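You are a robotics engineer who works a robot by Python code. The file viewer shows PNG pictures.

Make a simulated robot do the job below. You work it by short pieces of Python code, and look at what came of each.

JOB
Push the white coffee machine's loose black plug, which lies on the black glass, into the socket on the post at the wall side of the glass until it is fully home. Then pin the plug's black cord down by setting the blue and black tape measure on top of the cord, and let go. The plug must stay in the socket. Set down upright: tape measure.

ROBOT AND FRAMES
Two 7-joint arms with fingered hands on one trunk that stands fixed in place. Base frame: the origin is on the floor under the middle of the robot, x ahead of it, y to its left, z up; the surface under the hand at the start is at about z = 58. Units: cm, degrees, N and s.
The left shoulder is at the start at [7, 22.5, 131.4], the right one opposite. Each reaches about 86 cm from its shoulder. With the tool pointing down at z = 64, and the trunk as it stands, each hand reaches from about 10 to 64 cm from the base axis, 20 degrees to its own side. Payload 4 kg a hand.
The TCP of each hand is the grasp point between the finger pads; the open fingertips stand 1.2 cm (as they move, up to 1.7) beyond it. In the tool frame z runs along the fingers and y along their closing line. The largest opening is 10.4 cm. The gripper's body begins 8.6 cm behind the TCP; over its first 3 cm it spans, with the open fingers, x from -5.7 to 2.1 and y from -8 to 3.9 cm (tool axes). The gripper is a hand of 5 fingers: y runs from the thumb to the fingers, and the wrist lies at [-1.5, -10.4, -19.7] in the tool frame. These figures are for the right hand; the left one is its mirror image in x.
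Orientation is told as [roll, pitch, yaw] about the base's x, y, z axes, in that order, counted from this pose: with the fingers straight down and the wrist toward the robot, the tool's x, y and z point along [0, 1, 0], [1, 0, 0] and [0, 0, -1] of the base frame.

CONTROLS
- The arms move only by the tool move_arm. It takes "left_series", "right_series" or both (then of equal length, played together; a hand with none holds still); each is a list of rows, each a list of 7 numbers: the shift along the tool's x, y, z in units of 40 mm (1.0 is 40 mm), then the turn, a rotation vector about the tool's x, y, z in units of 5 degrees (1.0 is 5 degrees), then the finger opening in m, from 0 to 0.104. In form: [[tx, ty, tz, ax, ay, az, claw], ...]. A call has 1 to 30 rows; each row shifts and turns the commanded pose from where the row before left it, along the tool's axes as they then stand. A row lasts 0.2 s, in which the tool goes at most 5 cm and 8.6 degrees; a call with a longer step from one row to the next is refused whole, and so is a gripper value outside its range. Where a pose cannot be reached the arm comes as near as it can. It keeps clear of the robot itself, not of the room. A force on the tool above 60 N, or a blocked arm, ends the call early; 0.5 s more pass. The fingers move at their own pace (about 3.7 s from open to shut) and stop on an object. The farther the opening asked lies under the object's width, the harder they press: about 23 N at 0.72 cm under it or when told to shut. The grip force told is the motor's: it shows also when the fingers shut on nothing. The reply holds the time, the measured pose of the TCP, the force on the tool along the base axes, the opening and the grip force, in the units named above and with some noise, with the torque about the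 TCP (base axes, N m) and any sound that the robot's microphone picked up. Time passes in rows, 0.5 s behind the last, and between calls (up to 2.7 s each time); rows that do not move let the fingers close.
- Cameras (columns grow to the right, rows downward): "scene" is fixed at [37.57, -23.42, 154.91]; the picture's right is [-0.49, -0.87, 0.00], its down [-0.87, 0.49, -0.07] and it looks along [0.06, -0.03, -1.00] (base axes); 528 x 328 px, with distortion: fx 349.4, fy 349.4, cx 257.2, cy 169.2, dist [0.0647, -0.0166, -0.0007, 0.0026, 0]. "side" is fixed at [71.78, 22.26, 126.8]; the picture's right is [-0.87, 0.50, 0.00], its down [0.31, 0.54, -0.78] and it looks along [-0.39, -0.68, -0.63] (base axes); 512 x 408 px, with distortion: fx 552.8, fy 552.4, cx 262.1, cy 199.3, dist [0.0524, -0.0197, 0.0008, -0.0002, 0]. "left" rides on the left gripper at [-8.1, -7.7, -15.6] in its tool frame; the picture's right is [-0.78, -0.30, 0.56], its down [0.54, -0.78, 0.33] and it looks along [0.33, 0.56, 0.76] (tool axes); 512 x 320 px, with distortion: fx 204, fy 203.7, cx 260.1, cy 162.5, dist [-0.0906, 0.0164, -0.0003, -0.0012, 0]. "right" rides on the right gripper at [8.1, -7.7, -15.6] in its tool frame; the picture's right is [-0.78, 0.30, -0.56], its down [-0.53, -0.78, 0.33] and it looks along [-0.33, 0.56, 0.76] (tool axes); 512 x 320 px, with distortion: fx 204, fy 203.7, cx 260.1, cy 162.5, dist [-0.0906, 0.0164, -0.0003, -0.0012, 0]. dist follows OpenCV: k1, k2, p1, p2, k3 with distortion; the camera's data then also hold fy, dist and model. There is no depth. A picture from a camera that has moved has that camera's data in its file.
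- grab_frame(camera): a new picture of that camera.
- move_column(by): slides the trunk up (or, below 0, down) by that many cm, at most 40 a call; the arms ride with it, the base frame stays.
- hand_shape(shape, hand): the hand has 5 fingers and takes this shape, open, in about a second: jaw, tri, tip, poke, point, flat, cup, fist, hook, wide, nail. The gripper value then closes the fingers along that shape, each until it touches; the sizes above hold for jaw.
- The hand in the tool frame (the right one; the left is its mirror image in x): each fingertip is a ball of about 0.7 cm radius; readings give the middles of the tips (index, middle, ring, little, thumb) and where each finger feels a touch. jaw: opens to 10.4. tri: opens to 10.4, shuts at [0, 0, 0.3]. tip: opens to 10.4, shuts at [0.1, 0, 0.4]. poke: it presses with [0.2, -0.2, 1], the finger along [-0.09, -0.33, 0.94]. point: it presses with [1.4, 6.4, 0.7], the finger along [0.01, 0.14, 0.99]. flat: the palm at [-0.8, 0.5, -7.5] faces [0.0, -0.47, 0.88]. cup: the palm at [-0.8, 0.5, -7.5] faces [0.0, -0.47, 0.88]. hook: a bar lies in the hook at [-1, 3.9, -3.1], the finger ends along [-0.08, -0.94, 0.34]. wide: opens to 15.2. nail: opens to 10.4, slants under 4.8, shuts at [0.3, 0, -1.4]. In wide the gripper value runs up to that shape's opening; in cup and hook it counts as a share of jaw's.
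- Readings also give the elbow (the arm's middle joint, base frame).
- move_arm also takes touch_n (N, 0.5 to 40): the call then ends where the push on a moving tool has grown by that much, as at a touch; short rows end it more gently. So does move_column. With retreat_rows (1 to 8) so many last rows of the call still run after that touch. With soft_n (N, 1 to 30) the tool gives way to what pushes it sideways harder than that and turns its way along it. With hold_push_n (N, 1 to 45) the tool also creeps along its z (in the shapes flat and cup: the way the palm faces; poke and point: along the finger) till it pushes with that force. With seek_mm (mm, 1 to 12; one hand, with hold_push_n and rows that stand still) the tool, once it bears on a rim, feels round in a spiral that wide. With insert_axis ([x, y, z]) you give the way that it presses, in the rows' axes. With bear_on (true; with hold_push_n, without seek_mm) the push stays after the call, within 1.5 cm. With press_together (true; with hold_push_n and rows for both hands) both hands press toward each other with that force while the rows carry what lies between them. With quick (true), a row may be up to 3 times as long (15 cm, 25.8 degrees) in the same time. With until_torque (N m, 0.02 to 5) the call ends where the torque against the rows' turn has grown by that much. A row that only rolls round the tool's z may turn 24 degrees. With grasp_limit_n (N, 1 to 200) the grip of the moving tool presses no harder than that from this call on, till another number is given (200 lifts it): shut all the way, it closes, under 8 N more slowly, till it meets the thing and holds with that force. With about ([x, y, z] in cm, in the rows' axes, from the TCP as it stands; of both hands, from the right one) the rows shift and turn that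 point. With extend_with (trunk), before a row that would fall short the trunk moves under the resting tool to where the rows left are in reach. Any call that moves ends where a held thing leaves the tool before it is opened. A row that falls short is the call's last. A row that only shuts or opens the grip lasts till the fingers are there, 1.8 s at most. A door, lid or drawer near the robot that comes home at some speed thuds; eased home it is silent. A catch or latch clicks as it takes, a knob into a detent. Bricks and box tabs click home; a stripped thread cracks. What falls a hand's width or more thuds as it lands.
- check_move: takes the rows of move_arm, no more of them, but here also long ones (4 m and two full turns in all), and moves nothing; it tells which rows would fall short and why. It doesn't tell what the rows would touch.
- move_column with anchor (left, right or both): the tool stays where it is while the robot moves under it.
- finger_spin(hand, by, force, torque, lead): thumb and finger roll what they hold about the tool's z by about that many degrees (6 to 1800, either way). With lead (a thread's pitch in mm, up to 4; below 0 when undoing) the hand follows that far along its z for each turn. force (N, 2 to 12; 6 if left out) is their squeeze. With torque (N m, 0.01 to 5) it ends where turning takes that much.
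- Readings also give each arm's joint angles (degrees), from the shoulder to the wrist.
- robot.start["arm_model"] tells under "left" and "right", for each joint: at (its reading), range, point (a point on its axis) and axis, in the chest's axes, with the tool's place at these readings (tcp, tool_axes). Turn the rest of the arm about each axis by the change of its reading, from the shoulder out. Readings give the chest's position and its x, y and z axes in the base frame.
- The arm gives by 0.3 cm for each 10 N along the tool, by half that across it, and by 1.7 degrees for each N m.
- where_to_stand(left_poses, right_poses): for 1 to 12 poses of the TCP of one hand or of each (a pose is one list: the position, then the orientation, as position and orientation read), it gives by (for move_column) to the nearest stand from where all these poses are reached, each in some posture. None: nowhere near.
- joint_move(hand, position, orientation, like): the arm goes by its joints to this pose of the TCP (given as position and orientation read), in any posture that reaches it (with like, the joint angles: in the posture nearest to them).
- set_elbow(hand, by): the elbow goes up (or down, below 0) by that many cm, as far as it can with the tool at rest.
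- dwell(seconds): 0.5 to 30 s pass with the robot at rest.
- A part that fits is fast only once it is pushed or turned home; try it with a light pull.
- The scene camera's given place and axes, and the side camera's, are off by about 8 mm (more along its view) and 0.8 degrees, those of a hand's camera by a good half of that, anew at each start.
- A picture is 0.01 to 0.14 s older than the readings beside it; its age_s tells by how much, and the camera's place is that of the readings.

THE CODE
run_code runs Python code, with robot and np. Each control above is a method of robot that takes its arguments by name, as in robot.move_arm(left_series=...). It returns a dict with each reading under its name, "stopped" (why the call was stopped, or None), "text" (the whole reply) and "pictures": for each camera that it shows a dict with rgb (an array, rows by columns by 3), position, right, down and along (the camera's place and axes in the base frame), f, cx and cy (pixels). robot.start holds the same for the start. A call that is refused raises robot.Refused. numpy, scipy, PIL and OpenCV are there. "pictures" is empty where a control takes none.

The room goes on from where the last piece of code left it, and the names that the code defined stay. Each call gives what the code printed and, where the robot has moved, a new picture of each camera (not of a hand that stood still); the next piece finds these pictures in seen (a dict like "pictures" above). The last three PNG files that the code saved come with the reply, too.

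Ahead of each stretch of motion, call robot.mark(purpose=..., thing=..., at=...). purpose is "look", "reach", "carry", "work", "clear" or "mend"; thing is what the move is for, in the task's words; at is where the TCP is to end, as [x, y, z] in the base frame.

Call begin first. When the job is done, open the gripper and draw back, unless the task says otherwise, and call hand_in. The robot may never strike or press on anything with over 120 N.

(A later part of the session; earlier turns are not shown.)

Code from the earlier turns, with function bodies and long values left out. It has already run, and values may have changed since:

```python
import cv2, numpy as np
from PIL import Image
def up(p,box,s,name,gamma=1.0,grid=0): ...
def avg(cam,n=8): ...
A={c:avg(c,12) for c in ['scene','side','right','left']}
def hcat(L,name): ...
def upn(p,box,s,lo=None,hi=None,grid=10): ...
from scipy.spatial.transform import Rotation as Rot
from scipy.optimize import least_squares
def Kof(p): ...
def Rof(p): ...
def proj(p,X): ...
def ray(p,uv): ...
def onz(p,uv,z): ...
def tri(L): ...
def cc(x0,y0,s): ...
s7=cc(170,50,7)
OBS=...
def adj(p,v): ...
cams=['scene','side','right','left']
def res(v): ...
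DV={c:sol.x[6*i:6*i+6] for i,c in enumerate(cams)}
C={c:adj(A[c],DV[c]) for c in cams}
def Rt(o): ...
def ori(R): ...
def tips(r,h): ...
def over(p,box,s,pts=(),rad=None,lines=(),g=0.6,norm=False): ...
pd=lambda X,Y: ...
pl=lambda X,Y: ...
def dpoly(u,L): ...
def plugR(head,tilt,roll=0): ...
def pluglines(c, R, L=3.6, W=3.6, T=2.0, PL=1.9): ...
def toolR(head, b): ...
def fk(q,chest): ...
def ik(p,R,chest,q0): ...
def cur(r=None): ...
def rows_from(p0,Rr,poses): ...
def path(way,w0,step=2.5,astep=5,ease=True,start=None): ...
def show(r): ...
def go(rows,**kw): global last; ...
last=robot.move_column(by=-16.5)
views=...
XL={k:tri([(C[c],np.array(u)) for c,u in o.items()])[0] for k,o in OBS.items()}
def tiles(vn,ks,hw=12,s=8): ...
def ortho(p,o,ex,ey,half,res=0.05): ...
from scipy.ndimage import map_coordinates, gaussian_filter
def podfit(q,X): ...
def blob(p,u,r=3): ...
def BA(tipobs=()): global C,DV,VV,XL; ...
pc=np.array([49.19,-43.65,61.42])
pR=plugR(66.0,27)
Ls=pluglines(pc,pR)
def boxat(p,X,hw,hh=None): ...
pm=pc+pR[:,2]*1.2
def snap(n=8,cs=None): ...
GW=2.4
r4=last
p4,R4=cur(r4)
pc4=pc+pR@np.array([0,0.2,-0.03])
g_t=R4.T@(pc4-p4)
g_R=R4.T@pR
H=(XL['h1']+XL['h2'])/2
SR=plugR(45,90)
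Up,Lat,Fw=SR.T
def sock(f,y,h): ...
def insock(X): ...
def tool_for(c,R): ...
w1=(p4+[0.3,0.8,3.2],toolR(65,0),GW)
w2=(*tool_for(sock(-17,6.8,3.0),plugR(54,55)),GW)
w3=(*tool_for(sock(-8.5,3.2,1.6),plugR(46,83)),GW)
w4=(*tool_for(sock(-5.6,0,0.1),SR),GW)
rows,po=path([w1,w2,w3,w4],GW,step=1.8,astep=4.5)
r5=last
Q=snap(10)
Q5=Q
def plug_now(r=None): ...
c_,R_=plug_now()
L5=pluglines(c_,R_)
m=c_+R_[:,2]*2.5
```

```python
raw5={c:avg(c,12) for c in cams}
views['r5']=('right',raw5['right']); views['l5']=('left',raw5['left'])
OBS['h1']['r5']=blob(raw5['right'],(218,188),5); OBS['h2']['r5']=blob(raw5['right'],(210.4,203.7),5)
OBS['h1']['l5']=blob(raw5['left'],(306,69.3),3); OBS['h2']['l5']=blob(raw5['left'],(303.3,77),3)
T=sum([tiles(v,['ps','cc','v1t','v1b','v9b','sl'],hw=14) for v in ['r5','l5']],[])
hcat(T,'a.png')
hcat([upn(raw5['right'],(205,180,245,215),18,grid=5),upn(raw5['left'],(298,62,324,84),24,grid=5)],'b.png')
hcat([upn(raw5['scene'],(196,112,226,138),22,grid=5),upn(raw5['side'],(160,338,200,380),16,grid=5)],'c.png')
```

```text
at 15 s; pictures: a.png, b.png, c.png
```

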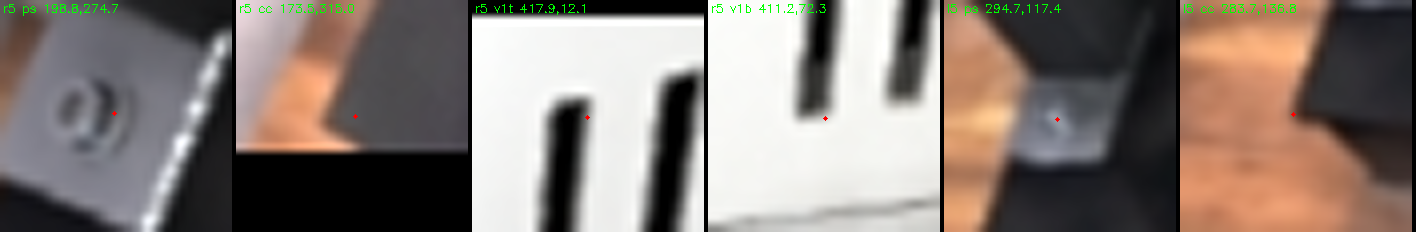

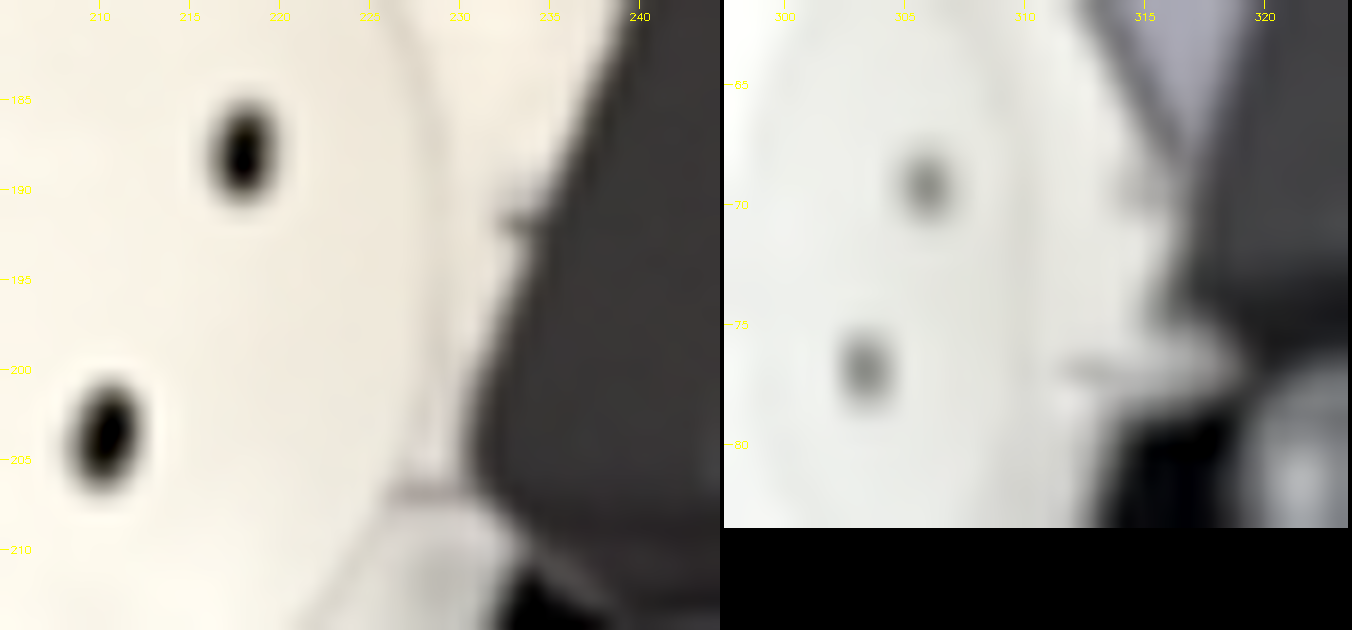

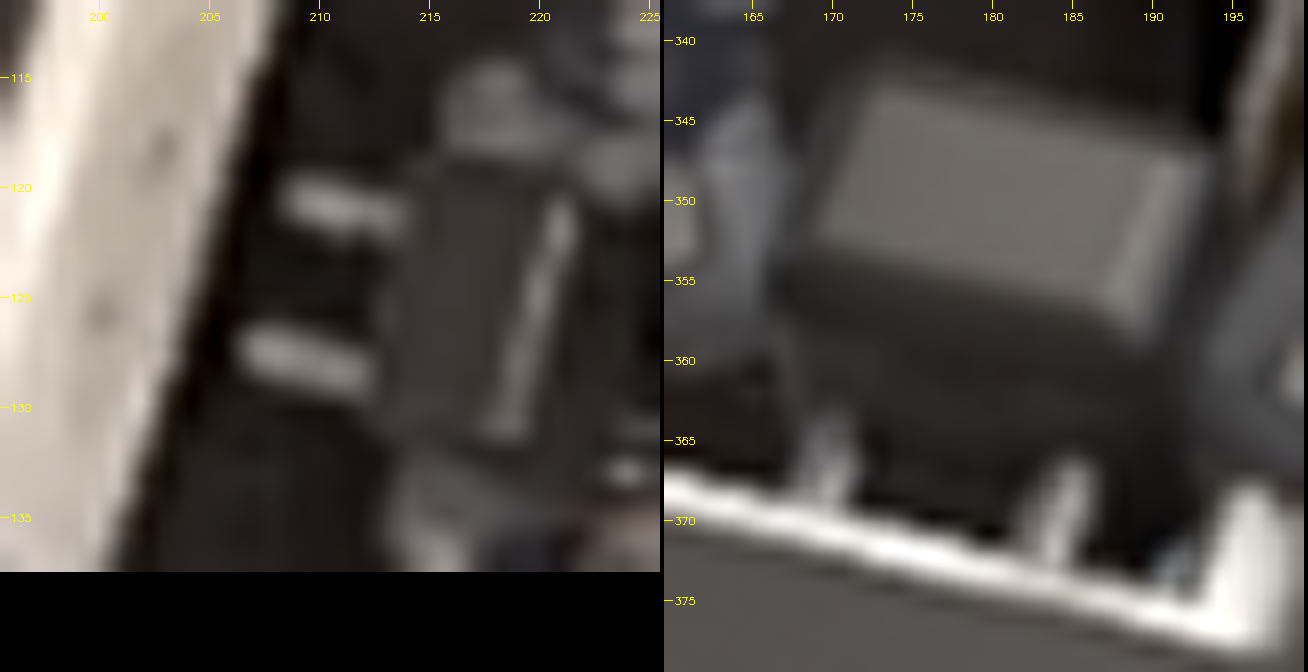

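```python
OBS['ps'].update(r5=(195.3,274.3),l5=(294.7,117.5)); OBS['cc'].update(r5=(170.2,315.8),l5=(283.3,137.5)); OBS['v1t']['r5']=(416.3,9.9); OBS['v1b']['r5']=(409.6,71.9)
BA()
H=(XL['h1']+XL['h2'])/2; dH=XL['h1']-XL['h2']; print(H,np.degrees(np.arctan2(dH[1],dH[0]))+90,np.linalg.norm(dH))
V5=dict(scene=adj(raw5['scene'],DV['scene']),side=adj(raw5['side'],DV['side']),right=C['r5'],left=C['l5'])
def pobs(PL):
    e=2+PL;a=1.68
    return [('scene',(0,.95,e),(208.1,120.1),.3),('scene',(0,-.95,e),(206.2,127.0),.3),
 ('side',(0,.95,2),(170.4,364.2),.6),('side',(0,-.95,2),(185.0,367.3),.6),
 ('right',(0,.95,e),(232.2,190.6),.6),('right',(0,-.95,e),(226.0,205.7),.6),
 ('left',(0,.95,e),(313.6,69.3),.4),('left',(0,-.95,e),(311.3,77.0),.4),('left',(0,-.95,2),(319.4,76.6),.5),
 ('side',(1.75,a,.12),(170.5,341.3),.7),('side',(1.75,-a,.12),(194.5,346.8),.7),('side',(1.75,-a,1.88),(189.8,359),.7),('side',(1.75,a,1.88),(165.8,353.8),.7),
 ('right',(1.7,a,1.9),(242.3,174.7),1),('right',(1.7,-a,1.9),(230.5,205.5),1),('right',(1.7,a,.1),(258.5,173.7),1.2),('right',(1.7,-a,.1),(247,207.8),1.2),
 ('left',(1.7,a,1.9),(319.8,58.6),.7),('left',(1.7,-a,1.9),(315.5,74),.7),('left',(1.7,-a,.1),(324.8,72.3),.7),('left',(1.7,a,.1),(329,57.3),.7),('left',(-1.7,a,.1),(335.5,68.5),1),
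 ('scene',(1.7,a,.1),(221.6,119.6),.5),('scene',(1.7,-a,.1),(218.2,132.2),.5)]
def f(v):
    c=sock(*v[:3]); R=SR@Rot.from_rotvec(np.radians(v[3:6])).as_matrix()
    return np.concatenate([(proj(V5[k],c+R@np.array(x))[0]-u)/s for k,x,u,s in pobs(v[6])])
s=least_squares(f,[-5.4,0,0,0,0,0,1.9],loss='soft_l1'); print(s.x,s.cost,np.sqrt(np.diag(np.linalg.inv(s.jac.T@s.jac)))); print(s.fun.reshape(-1,2).T)
c5=sock(*s.x[:3]); R5=SR@Rot.from_rotvec(np.radians(s.x[3:6])).as_matrix(); PL=s.x[6]
print('tips',insock(c5+R5@[0,.95,2+PL]),insock(c5+R5@[0,-.95,2+PL]))
L5=pluglines(c5,R5,PL=PL)
hcat([over(V5['right'],boxat(V5['right'],m,45),8,[XL['h1'],XL['h2']],lines=L5,g=.5),over(V5['left'],boxat(V5['left'],m,28),12,[XL['h1'],XL['h2']],lines=L5,g=.5)],'a.png')
hcat([over(V5['scene'],boxat(V5['scene'],m,22),14,[XL['h1'],XL['h2']],lines=L5,g=.5),over(V5['side'],boxat(V5['side'],m,35),10,[XL['h1'],XL['h2']],lines=L5,g=.5)],'c.png')
```

```text
cost 30.670388382402493 279 {'scene': array([-0.22, -0.22, -0.28,  0.03, -0.84, -0.06]), 'side': array([-0.08, -0.32,  0.49, -0.27, -0.07, -0.27]), 'right': array([ 0.47, -0.12,  0.06, -0.57, -0.1 , -0.53]), 'left': array([ 0.02,  0.65, -0.51,  0.11,  0.32, -0.1 ])}
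{'right': array([-0.01,  0.01,  0.03, -0.02, -0.01, -0.03]), 'left': array([-0.  , -0.01, -0.02,  0.04,  0.01, -0.02]), 'r1': array([-0.01, -0.02, -0.02,  0.02, -0.04,  0.01]), 'r2': array([ 0.01,  0.02, -0.05, -0.03,  0.03,  0.02]), 'l2': array([-0.  ,  0.  , -0.  ,  0.01,  0.  ,  0.  ]), 'r5': array([ 0.01, -0.01,  0.03,  0.01,  0.01, -0.02]), 'l5': array([ 0.  ,  0.02,  0.02, -0.04,  0.  ,  0.01])}
D1 [ 55.5  -22.25  61.14] [0.17 0.14 0.14] [0.  0.2 0.2 0.1 0.1 0. ]
D2 [ 51.95 -18.71  61.14] [0.18 0.15 0.14] [0.1 0.1 0.2 0.1 0.1]
M1 [ 51.97 -25.8   61.14] [0.17 0.14 0.14] [0.1 0.1 0.1 0.  0.1 0.  0.1]
M2 [ 48.42 -22.27  61.14] [0.18 0.15 0.14] [0.1 0.1 0.3 0.1 0.2 0.1]
G1 [ 48.42 -29.35  61.13] [0.17 0.14 0.14] [0.1 0.1 0.1 0.1 0.1 0.1 0.2]
G2 [ 44.86 -25.8   61.14] [0.18 0.15 0.14] [0.  0.  0.1 0.1 0.  0.1]
sl [ 63.44 -44.76  72.04] [0.16 0.13 0.13] [0.3 0.2 0.2 0.3 0.2 0.1]
sh [ 63.43 -44.77  82.05] [0.16 0.13 0.13] [0.1 0.2 0.4 0.2]
sf [ 44.54 -63.66  62.2 ] [0.2  0.24 0.26] [0.1 0.1]
v1t [ 62.36 -45.77  70.06] [0.16 0.13 0.13] [0.2 0.2 0.2 0.3 0.1 0.1 0.2]
v1b [ 62.51 -45.91  63.17] [0.17 0.15 0.16] [0.7 0.  0.7 0.4 0.3 0.6 0.3]
v9t [ 55.6  -52.6   69.95] [0.17 0.15 0.17] [0.3 0.1 0.1 0.2 0.2]
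v9b [ 55.68 -52.65  63.15] [0.17 0.18 0.2 ] [0.3 0.2 0.3 1.5 0.1 0.6]
h1 [ 62.82 -19.14  64.04] [0.18 0.14 0.14] [0.2 0.1 0.  0.  0.1 0.  0.1]
h2 [ 61.46 -17.8   64.03] [0.18 0.14 0.14] [0.4 0.1 0.  0.  0.1 0.  0.1]
ps [ 58.7  -11.58  58.76] [0.2  0.18 0.21] [0.2 0.7 0.2 0.1 0.1 0.4]
cc [56.56 -7.1  57.89] [0.2  0.2  0.23] [0.7 0.9 0.6 0.5 0.2 0.6]
tb [ 33.02 -40.93  64.37] [0.21 0.16 0.2 ] [0.5 0.3 0.4]
[ 62.14 -18.47  64.04] 45.2349732358487 1.9050674199568185
[-5.49  0.19 -0.13  1.15 -3.04 -1.61  1.93] 15.416427224671555 [0.05 0.05 0.07 0.87 1.53 1.29 0.1 ]
[[ 1.39  1.54  1.78  0.21 -1.03 -1.82  0.12 -0.01  1.61 -0.25 -0.1  -0.   -0.73 -0.46 -1.22 -0.39 -0.47  0.99  1.04  0.61  0.59  0.05  0.68  0.8 ]
 [-0.17 -0.15 -0.72 -0.39 -1.37  0.84 -0.2   0.33 -1.4   2.34  2.58  1.74  0.8  -0.24  0.8   0.39 -0.04  0.19 -0.8  -0.26 -0.38  0.42  0.03 -0.2 ]]
tips [-1.54  1.06 -0.31] [-1.58 -0.84 -0.36]
at 15 s; pictures: a.png, c.png
```

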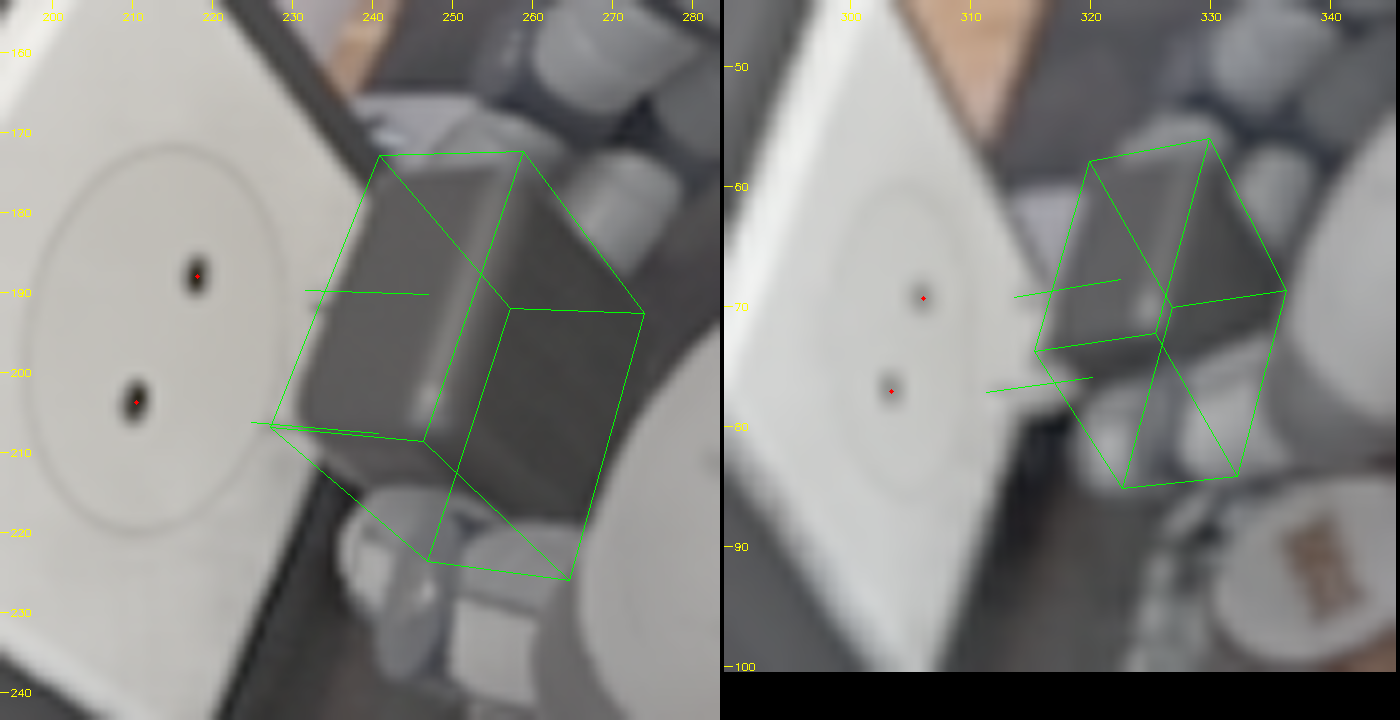

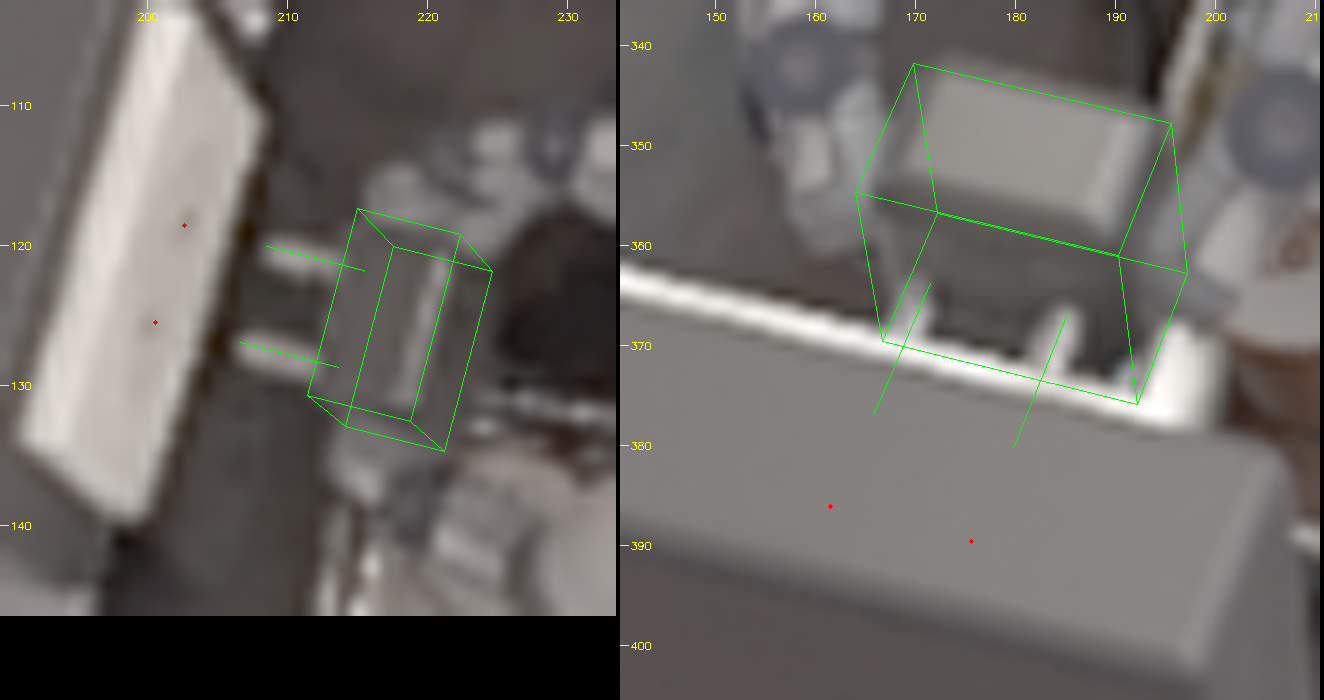

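```python
def rel(dp,rv=(0,0,0),n=4,w=None,pivot=None):
    p,R=cur(); pv=p if pivot is None else pivot; poses=[]
    for i in range(1,n+1):
        t=i/n; D=Rot.from_rotvec(np.radians(rv)*t).as_matrix()
        poses.append((pv+D@(p-pv)+np.array(dp)*t,D@R,GW if w is None else w))
    return rows_from(p,R,poses)
p5,Rr5=cur(r5); g_t=Rr5.T@(c5-p5); g_R=Rr5.T@R5
tip=c5+R5@[0,0,2+PL]
rows=rel(1.1*Fw-0.09*Lat+0.29*Up,SR@np.array([-0.8,2.0,0.8]),4,pivot=tip)
robot.mark(purpose='work',thing='black plug into the socket',at=(p5+3.5*Fw+0.2*Up).tolist())
go(rows,touch_n=5); r6=last
Q=snap(12); Q6=Q
c_,R_=plug_now(); print(insock(c_+R_@[0,0,2+PL]))
L6=pluglines(c_,R_,PL=PL)
hcat([upn(Q['right'],(215,178,255,215),18,grid=5),upn(Q['left'],(298,62,324,84),24,grid=5)],'a.png')
hcat([upn(Q['scene'],(194,112,224,138),22,grid=5),over(Q['scene'],(194,112,224,138),22,[XL['h1'],XL['h2']],lines=L6)],'b.png')
hcat([over(Q['right'],(215,168,285,235),10,[XL['h1'],XL['h2']],lines=L6),over(Q['left'],(298,52,334,90),18,[XL['h1'],XL['h2']],lines=L6)],'c.png')
```

```text
stopped None
t 16.0
right_position [59.4, -20.96, 64.06]
right_orientation [60.8, 0.1, -45.9]
right_wrist_force [0.0, -0.4, 1.1]
right_wrist_torque [-0.08, 0.06, 0.0]
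right_width 3.05
right_grasp_force 20.6
right_fingertips [[0.8, 2.36, 0.36], [-0.73, 2.31, 0.33], [-2.58, -0.34, -6.49], [-3.76, -0.46, -7.08], [0.06, -2.19, 0.31]]
right_joint angles [1.6, 9.1, -6.2, 74.3, 8.2, -8.1, 73.0]
right_elbow [9.9, -27.68, 82.25]
chest position [0.04, 0.01, 114.85]
* right_touch [[0.81, 1.91, 0.44], [-0.88, 1.94, 0.29], None, None, [0.03, -1.69, 0.28]]
* right joints allow a turn about the tool's z of [170.0, -80.0]
[-0.54 -0.13  0.02]
at 19 s; pictures: scene, right, side, a.png, b.png, c.png
```

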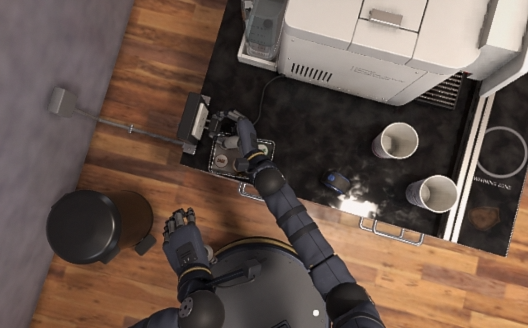

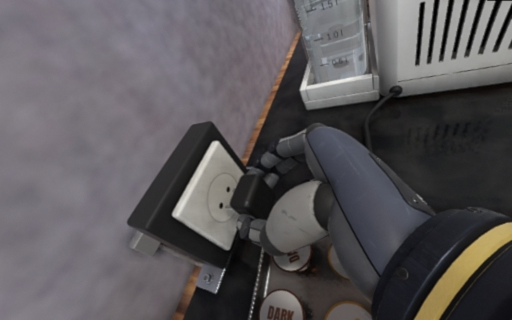

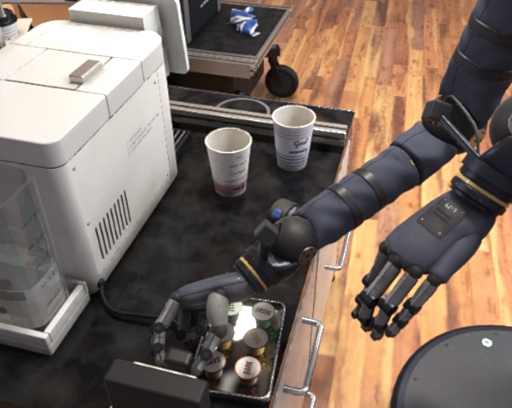

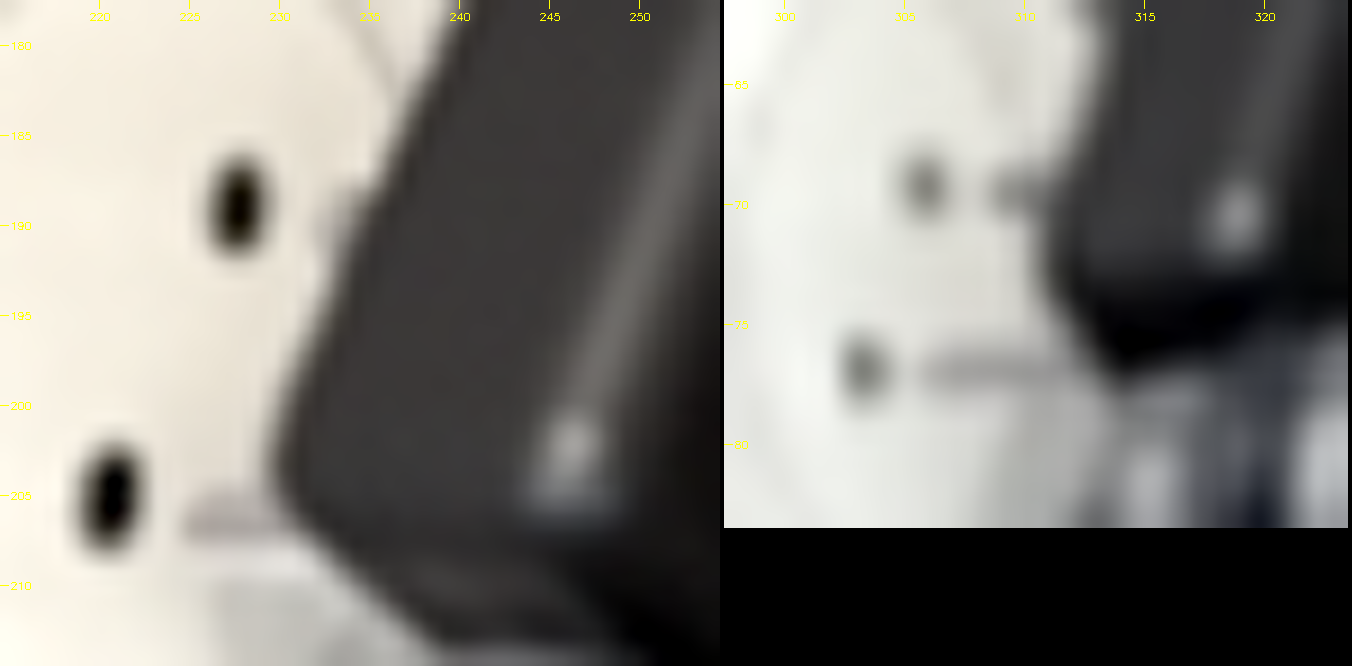

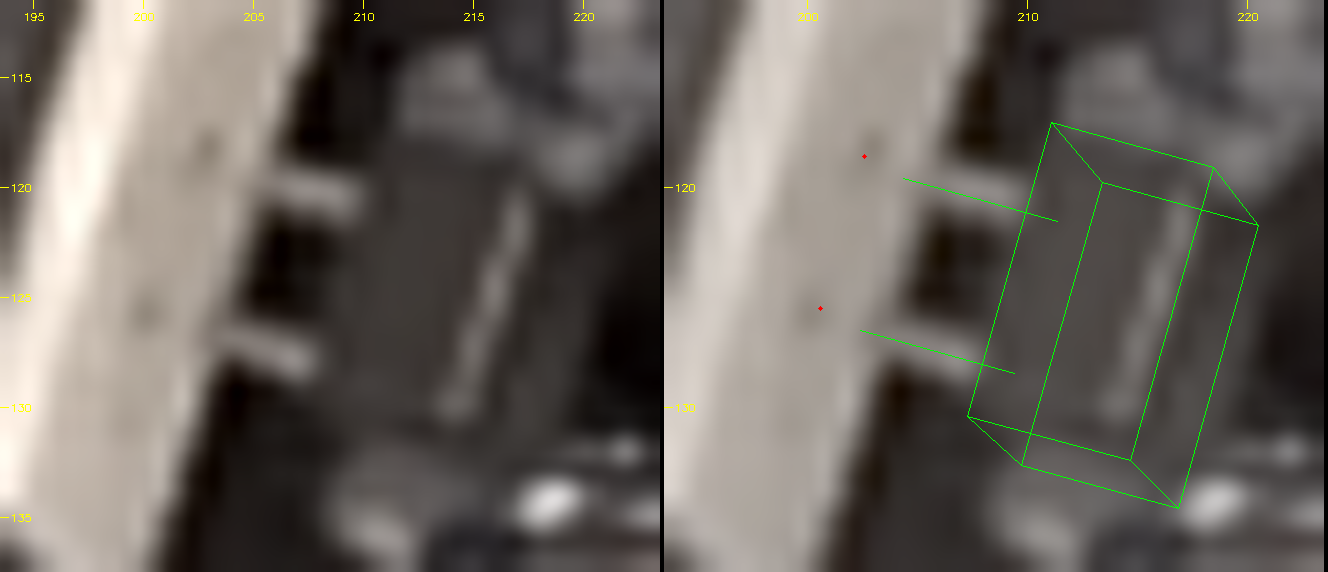

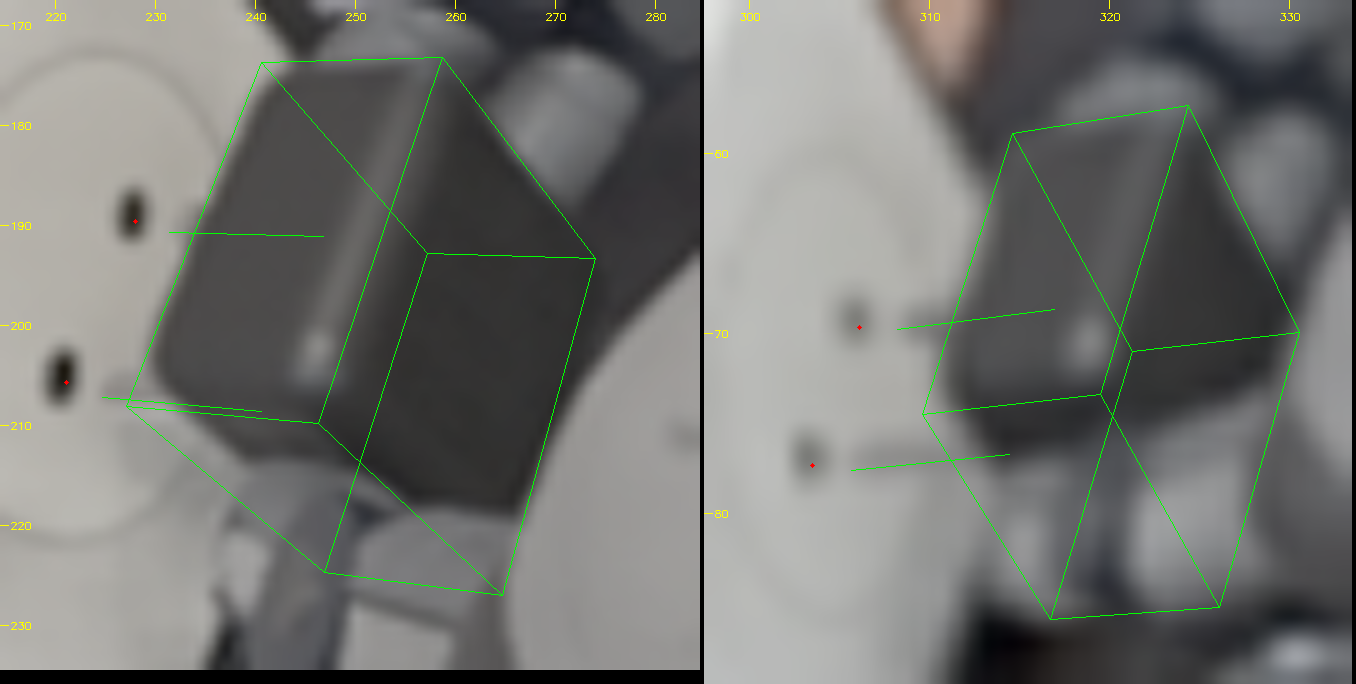

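```python
p,R=cur()
poses=[(p+f*Fw+y*Lat,R,GW) for f,y in [(.2,.07),(.4,.11),(.6,.11),(.8,.11),(1.0,.11),(1.2,.11),(1.4,.11)]]
go(rows_from(p,R,poses),touch_n=9); r7=last
def look(n=8):
    global Q
    Q=snap(n); c_,R_=plug_now(); print('tip',insock(c_+R_@[0,0,2+PL]),'F(f,y,z)',np.array(last['right_wrist_force'])@np.array([Fw,Lat,Up]).T)
    L=pluglines(c_,R_,PL=PL)
    hcat([up(Q['right'],(205,158,295,245),7,None,.6,10),up(Q['left'],(292,48,334,92),14,None,.6,10)],'a.png')
    hcat([upn(Q['scene'],(190,108,226,142),18,grid=5),over(Q['right'],(205,158,295,245),7,[XL['h1'],XL['h2']],lines=L)],'b.png')
look()
```

```text
stopped None
t 20.8
right_position [60.31, -20.37, 64.23]
right_orientation [60.9, 0.2, -46.0]
right_wrist_force [-5.3, -3.4, 2.2]
right_wrist_torque [-0.03, 0.01, 0.03]
right_width 3.02
right_grasp_force 19.4
right_fingertips [[0.8, 2.36, 0.36], [-0.91, 2.27, 0.37], [-2.58, -0.34, -6.49], [-3.76, -0.46, -7.08], [0.06, -2.19, 0.31]]
right_joint angles [3.2, 7.8, -6.0, 72.7, 7.5, -8.2, 72.4]
right_elbow [10.71, -26.78, 82.43]
chest position [-0.14, -0.05, 114.92]
* right_touch [[0.8, 1.78, 0.39], [-0.88, 1.79, 0.35], None, None, [-0.03, -1.84, 0.31]]
* right joints allow a turn about the tool's z of [60.0, -80.0]
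tip [0.52 0.1  0.2 ] F(f,y,z) [-6.15 -1.34  2.2 ]
at 21 s; pictures: scene, right, side, a.png, b.png
```

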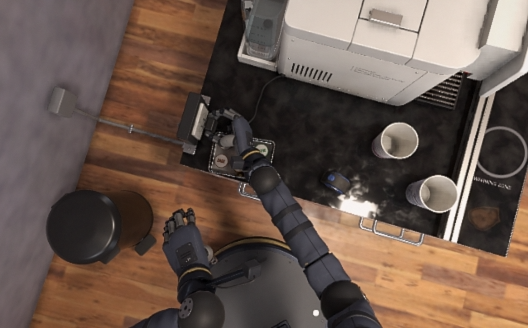

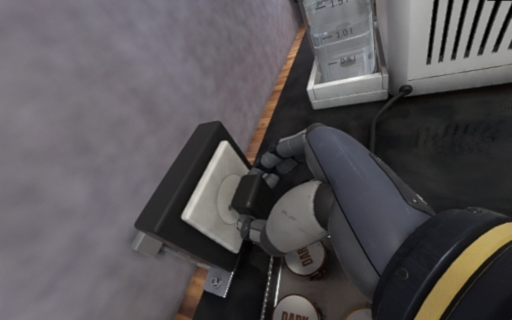

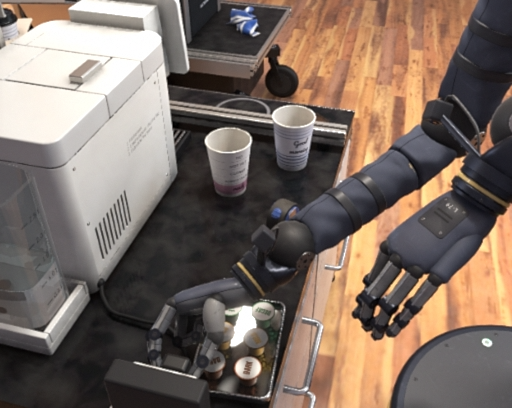

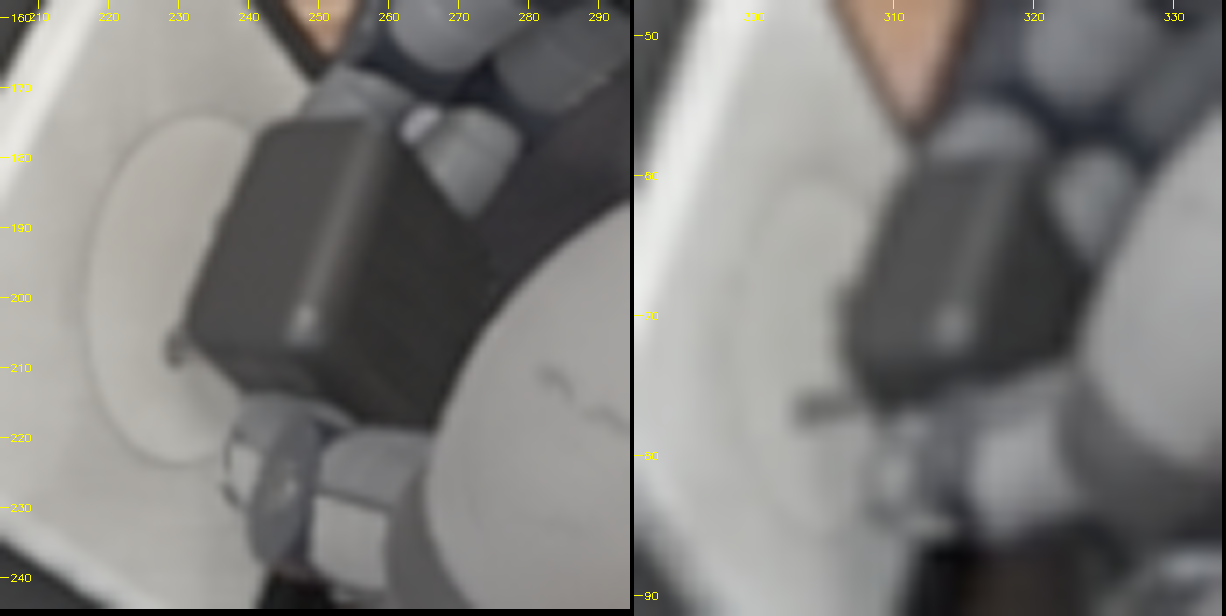

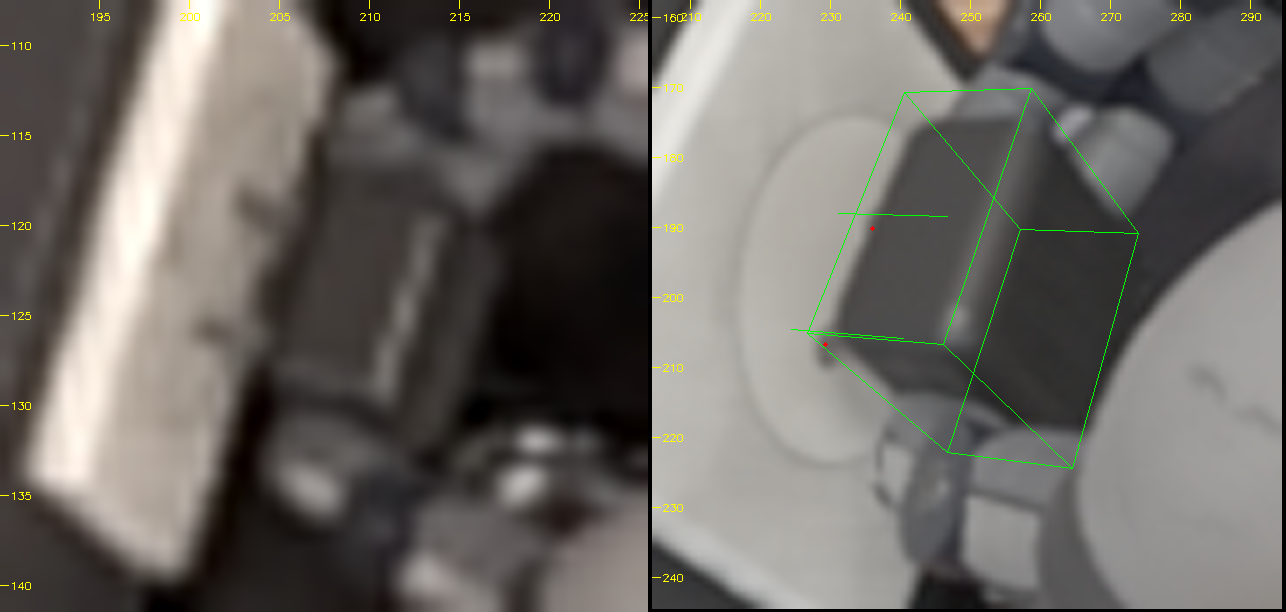

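```python
go(rel(2.0*Fw-0.05*Lat,n=10),touch_n=22); r8=last
look()
```

```text
stopped None
t 23.3
right_position [61.12, -19.54, 64.11]
right_orientation [60.7, 0.4, -46.2]
right_wrist_force [-18.8, -13.0, 4.9]
right_wrist_torque [0.02, 0.04, 0.04]
right_width 3.15
right_grasp_force 22.3
right_fingertips [[0.8, 2.22, 0.31], [-0.83, 2.18, 0.33], [-2.58, -0.34, -6.49], [-3.76, -0.46, -7.08], [-0.24, -2.24, 0.22]]
right_joint angles [4.8, 6.1, -5.4, 70.9, 6.7, -8.7, 71.6]
right_elbow [11.61, -25.74, 82.58]
chest position [-0.31, -0.22, 114.85]
* right_touch [[0.94, 1.79, 0.5], [-0.9, 1.82, 0.36], None, None, [-0.22, -1.84, 0.18]]
* right joints allow a turn about the tool's z of [40.0, -70.0]
tip [1.68 0.09 0.07] F(f,y,z) [-22.49  -4.1    4.9 ]
at 23 s; pictures: scene, right, side, a.png, b.png
```

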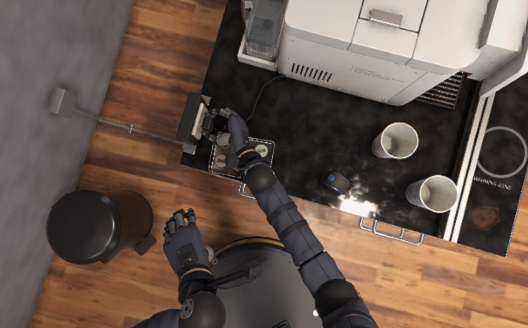

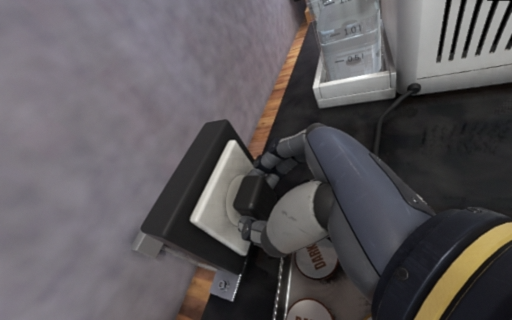

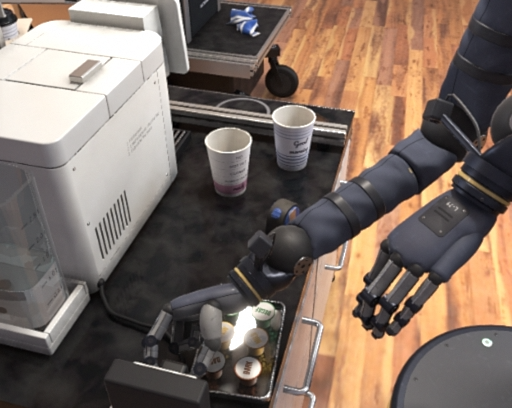

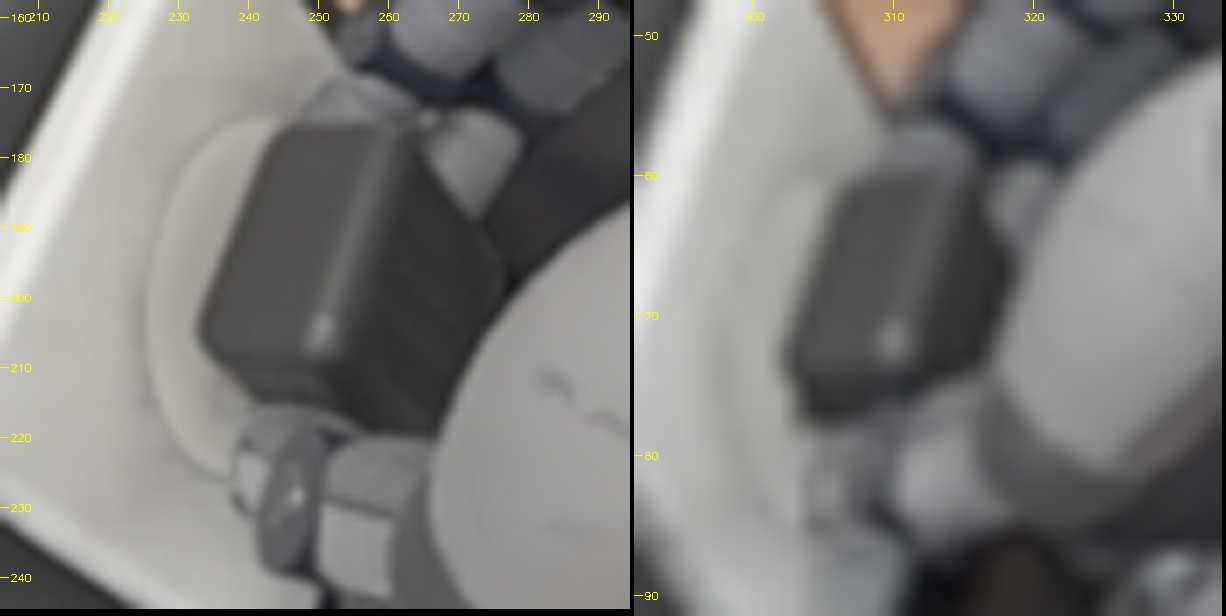

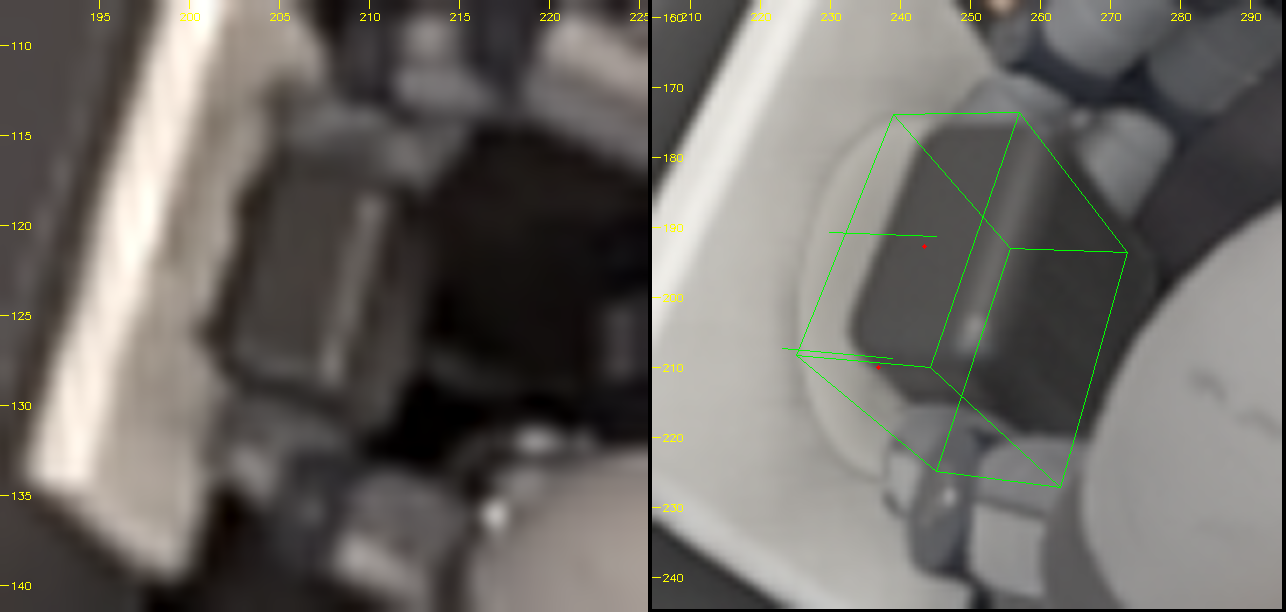

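```python
def depth(Qs):
    # profile along the socket axis at the height of the plug's top, seen from above
    f=np.arange(-7,1,.02); v=np.mean([map_coordinates(Qs['rgb'].mean(2),proj(Qs,[sock(x,y,1.7) for x in f]).T[::-1],order=3) for y in np.linspace(-1.1,1.1,12)],0)
    return f,v
Q8=Q
go(rel(1.0*Fw-0.08*Lat+0.05*Up,n=6),touch_n=16); r9=last
look(); Q9=Q
for nm,q,lo,hi in [('5',Q5,-6,-4.8),('6',Q6,-5,-3.8),('8',Q8,-3.2,-1.5),('9',Q9,-3.2,-1.3)]:
    f,v=depth(q['scene']); k=(f>lo)&(f<hi); print(nm,f[k][np.argmax(v[k])])
```

```text
stopped stopped in row 6 (right hand): the force on the tool changed by as much as was asked; the commanded pose now lies on the row's line, as far along as the tool got
t 25.3
right_position [61.1, -19.52, 64.1]
right_orientation [60.5, 0.5, -46.2]
right_wrist_force [-8.0, -5.4, 3.5]
right_wrist_torque [0.05, 0.02, 0.03]
right_width 3.15
right_grasp_force 23.2
right_fingertips [[0.8, 2.22, 0.31], [-0.99, 2.2, 0.27], [-2.58, -0.34, -6.49], [-3.76, -0.46, -7.08], [-0.04, -2.34, 0.19]]
right_joint angles [4.4, 6.1, -5.1, 71.3, 6.9, -8.9, 71.4]
right_elbow [11.39, -25.86, 82.36]
chest position [-0.25, -0.06, 114.89]
* right_touch [[0.82, 1.76, 0.33], [-0.99, 1.85, 0.33], None, None, [-0.12, -1.81, 0.26]]
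* right joints allow a turn about the tool's z of [40.0, -70.0]
* stopped in row 6 (right hand) the force on the tool changed by as much as was asked; the commanded pose now lies on the row's line, as far along as the tool got
tip [1.68 0.07 0.05] F(f,y,z) [-9.48 -1.84  3.5 ]
5 -5.180000000000039
6 -4.1600000000000605
8 -2.3400000000000993
9 -2.3000000000001
at 25 s; pictures: scene, side, a.png, b.png
```

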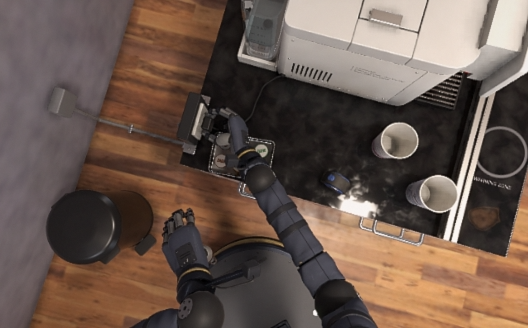

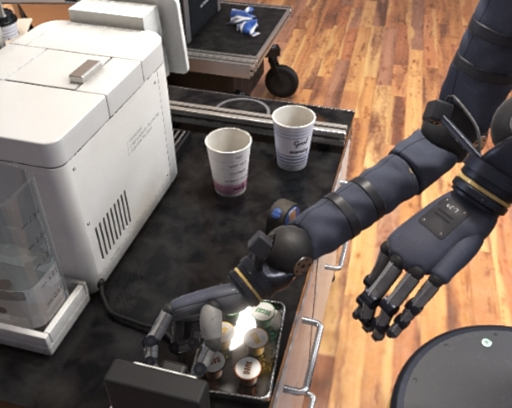

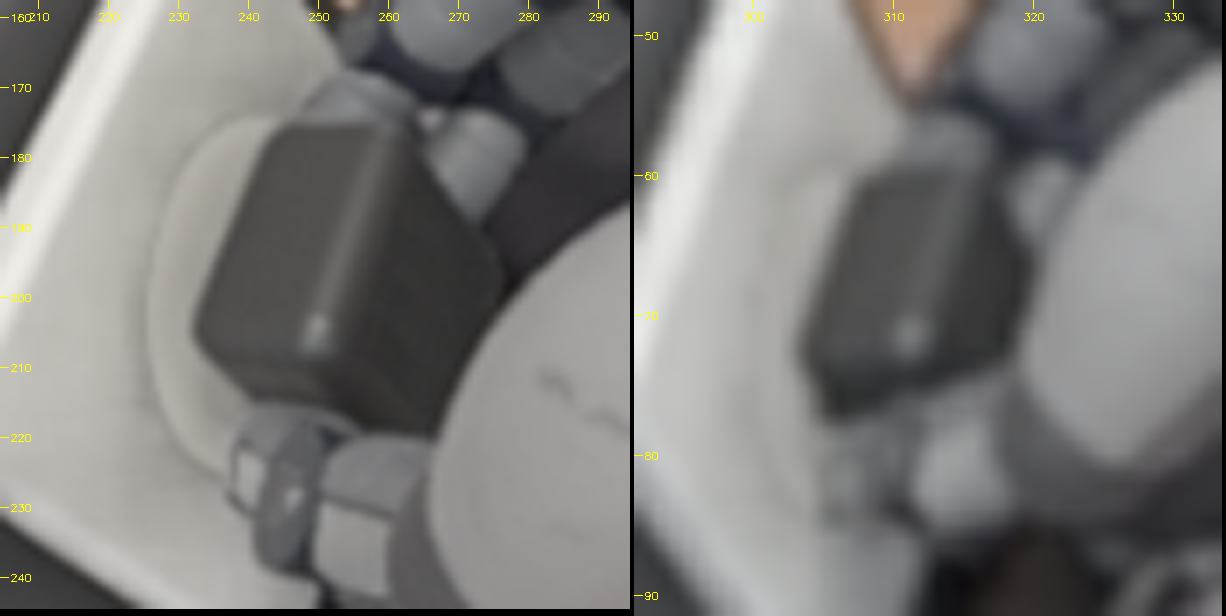

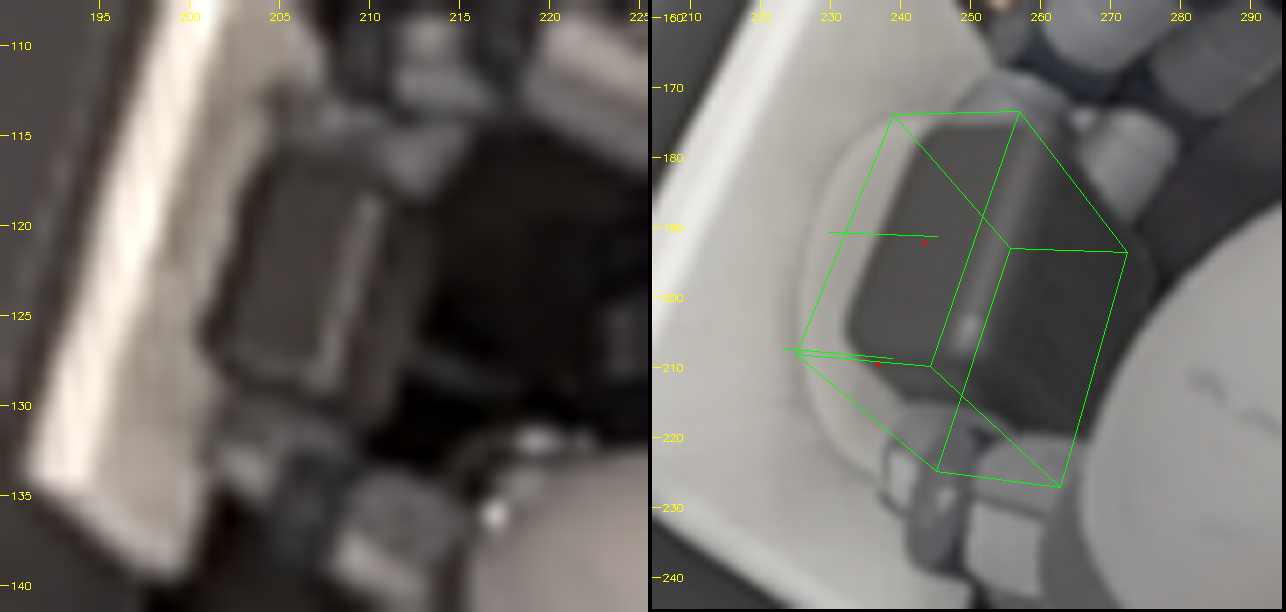

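```python
Q9=snap(16)
def prof(Qs,h=1.7,ys=np.linspace(-1.1,1.1,12),f=np.arange(-6.5,2.5,.02)):
    return f,np.mean([map_coordinates(Qs['rgb'].mean(2),proj(Qs,[sock(x,y,h) for x in f]).T[::-1],order=3) for y in ys],0)
def plot(L,name):
    im=np.full((560,1400,3),255,np.uint8)
    for x in np.arange(-6.5,2.6,.5):
        X=int((x+6.5)*150+20); cv2.line(im,(X,0),(X,530),(220,220,220),1); cv2.putText(im,f'{x:.1f}',(X-15,550),0,.45,(0,0,0),1)
    for (f,v),col in zip(L,[(255,0,0),(0,150,0),(0,0,255),(0,0,0),(255,0,255)]):
        cv2.polylines(im,[np.c_[(f+6.5)*150+20,530-v*2.3].astype(np.int32)],False,col,1)
    Image.fromarray(im).save(name)
plot([prof(C['scene']),prof(V5['scene']),prof(Q9['scene']),prof(V5['scene'],ys=[1.0,1.1,-.8,-.9],h=-0.3)],'a.png')
def orth(p,o,e1,e2,half,res,g=.6): return (np.clip(ortho(p,o,e1,e2,half,res)/255,0,1)**g*255).astype(np.uint8)
hcat([orth(q,sock(-2.5,0,1.7),-Fw,-Lat,4.5,.015) for q in (V5['scene'],Q9['scene'])],'b.png')
hcat([upn(Q9['right'],(215,155,290,245),8),upn(Q9['side'],(140,325,215,385),10,lo=10,hi=140)],'c.png')
print(insock(tips(last,'right')))
```

```text
[[-0.86  2.24  0.59]
 [-1.77  2.19 -0.95]
 [-8.39 -0.47  1.02]
 [-9.48 -0.62  0.28]
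 [-1.28 -2.33 -0.04]]
at 25 s; pictures: a.png, b.png, c.png
```

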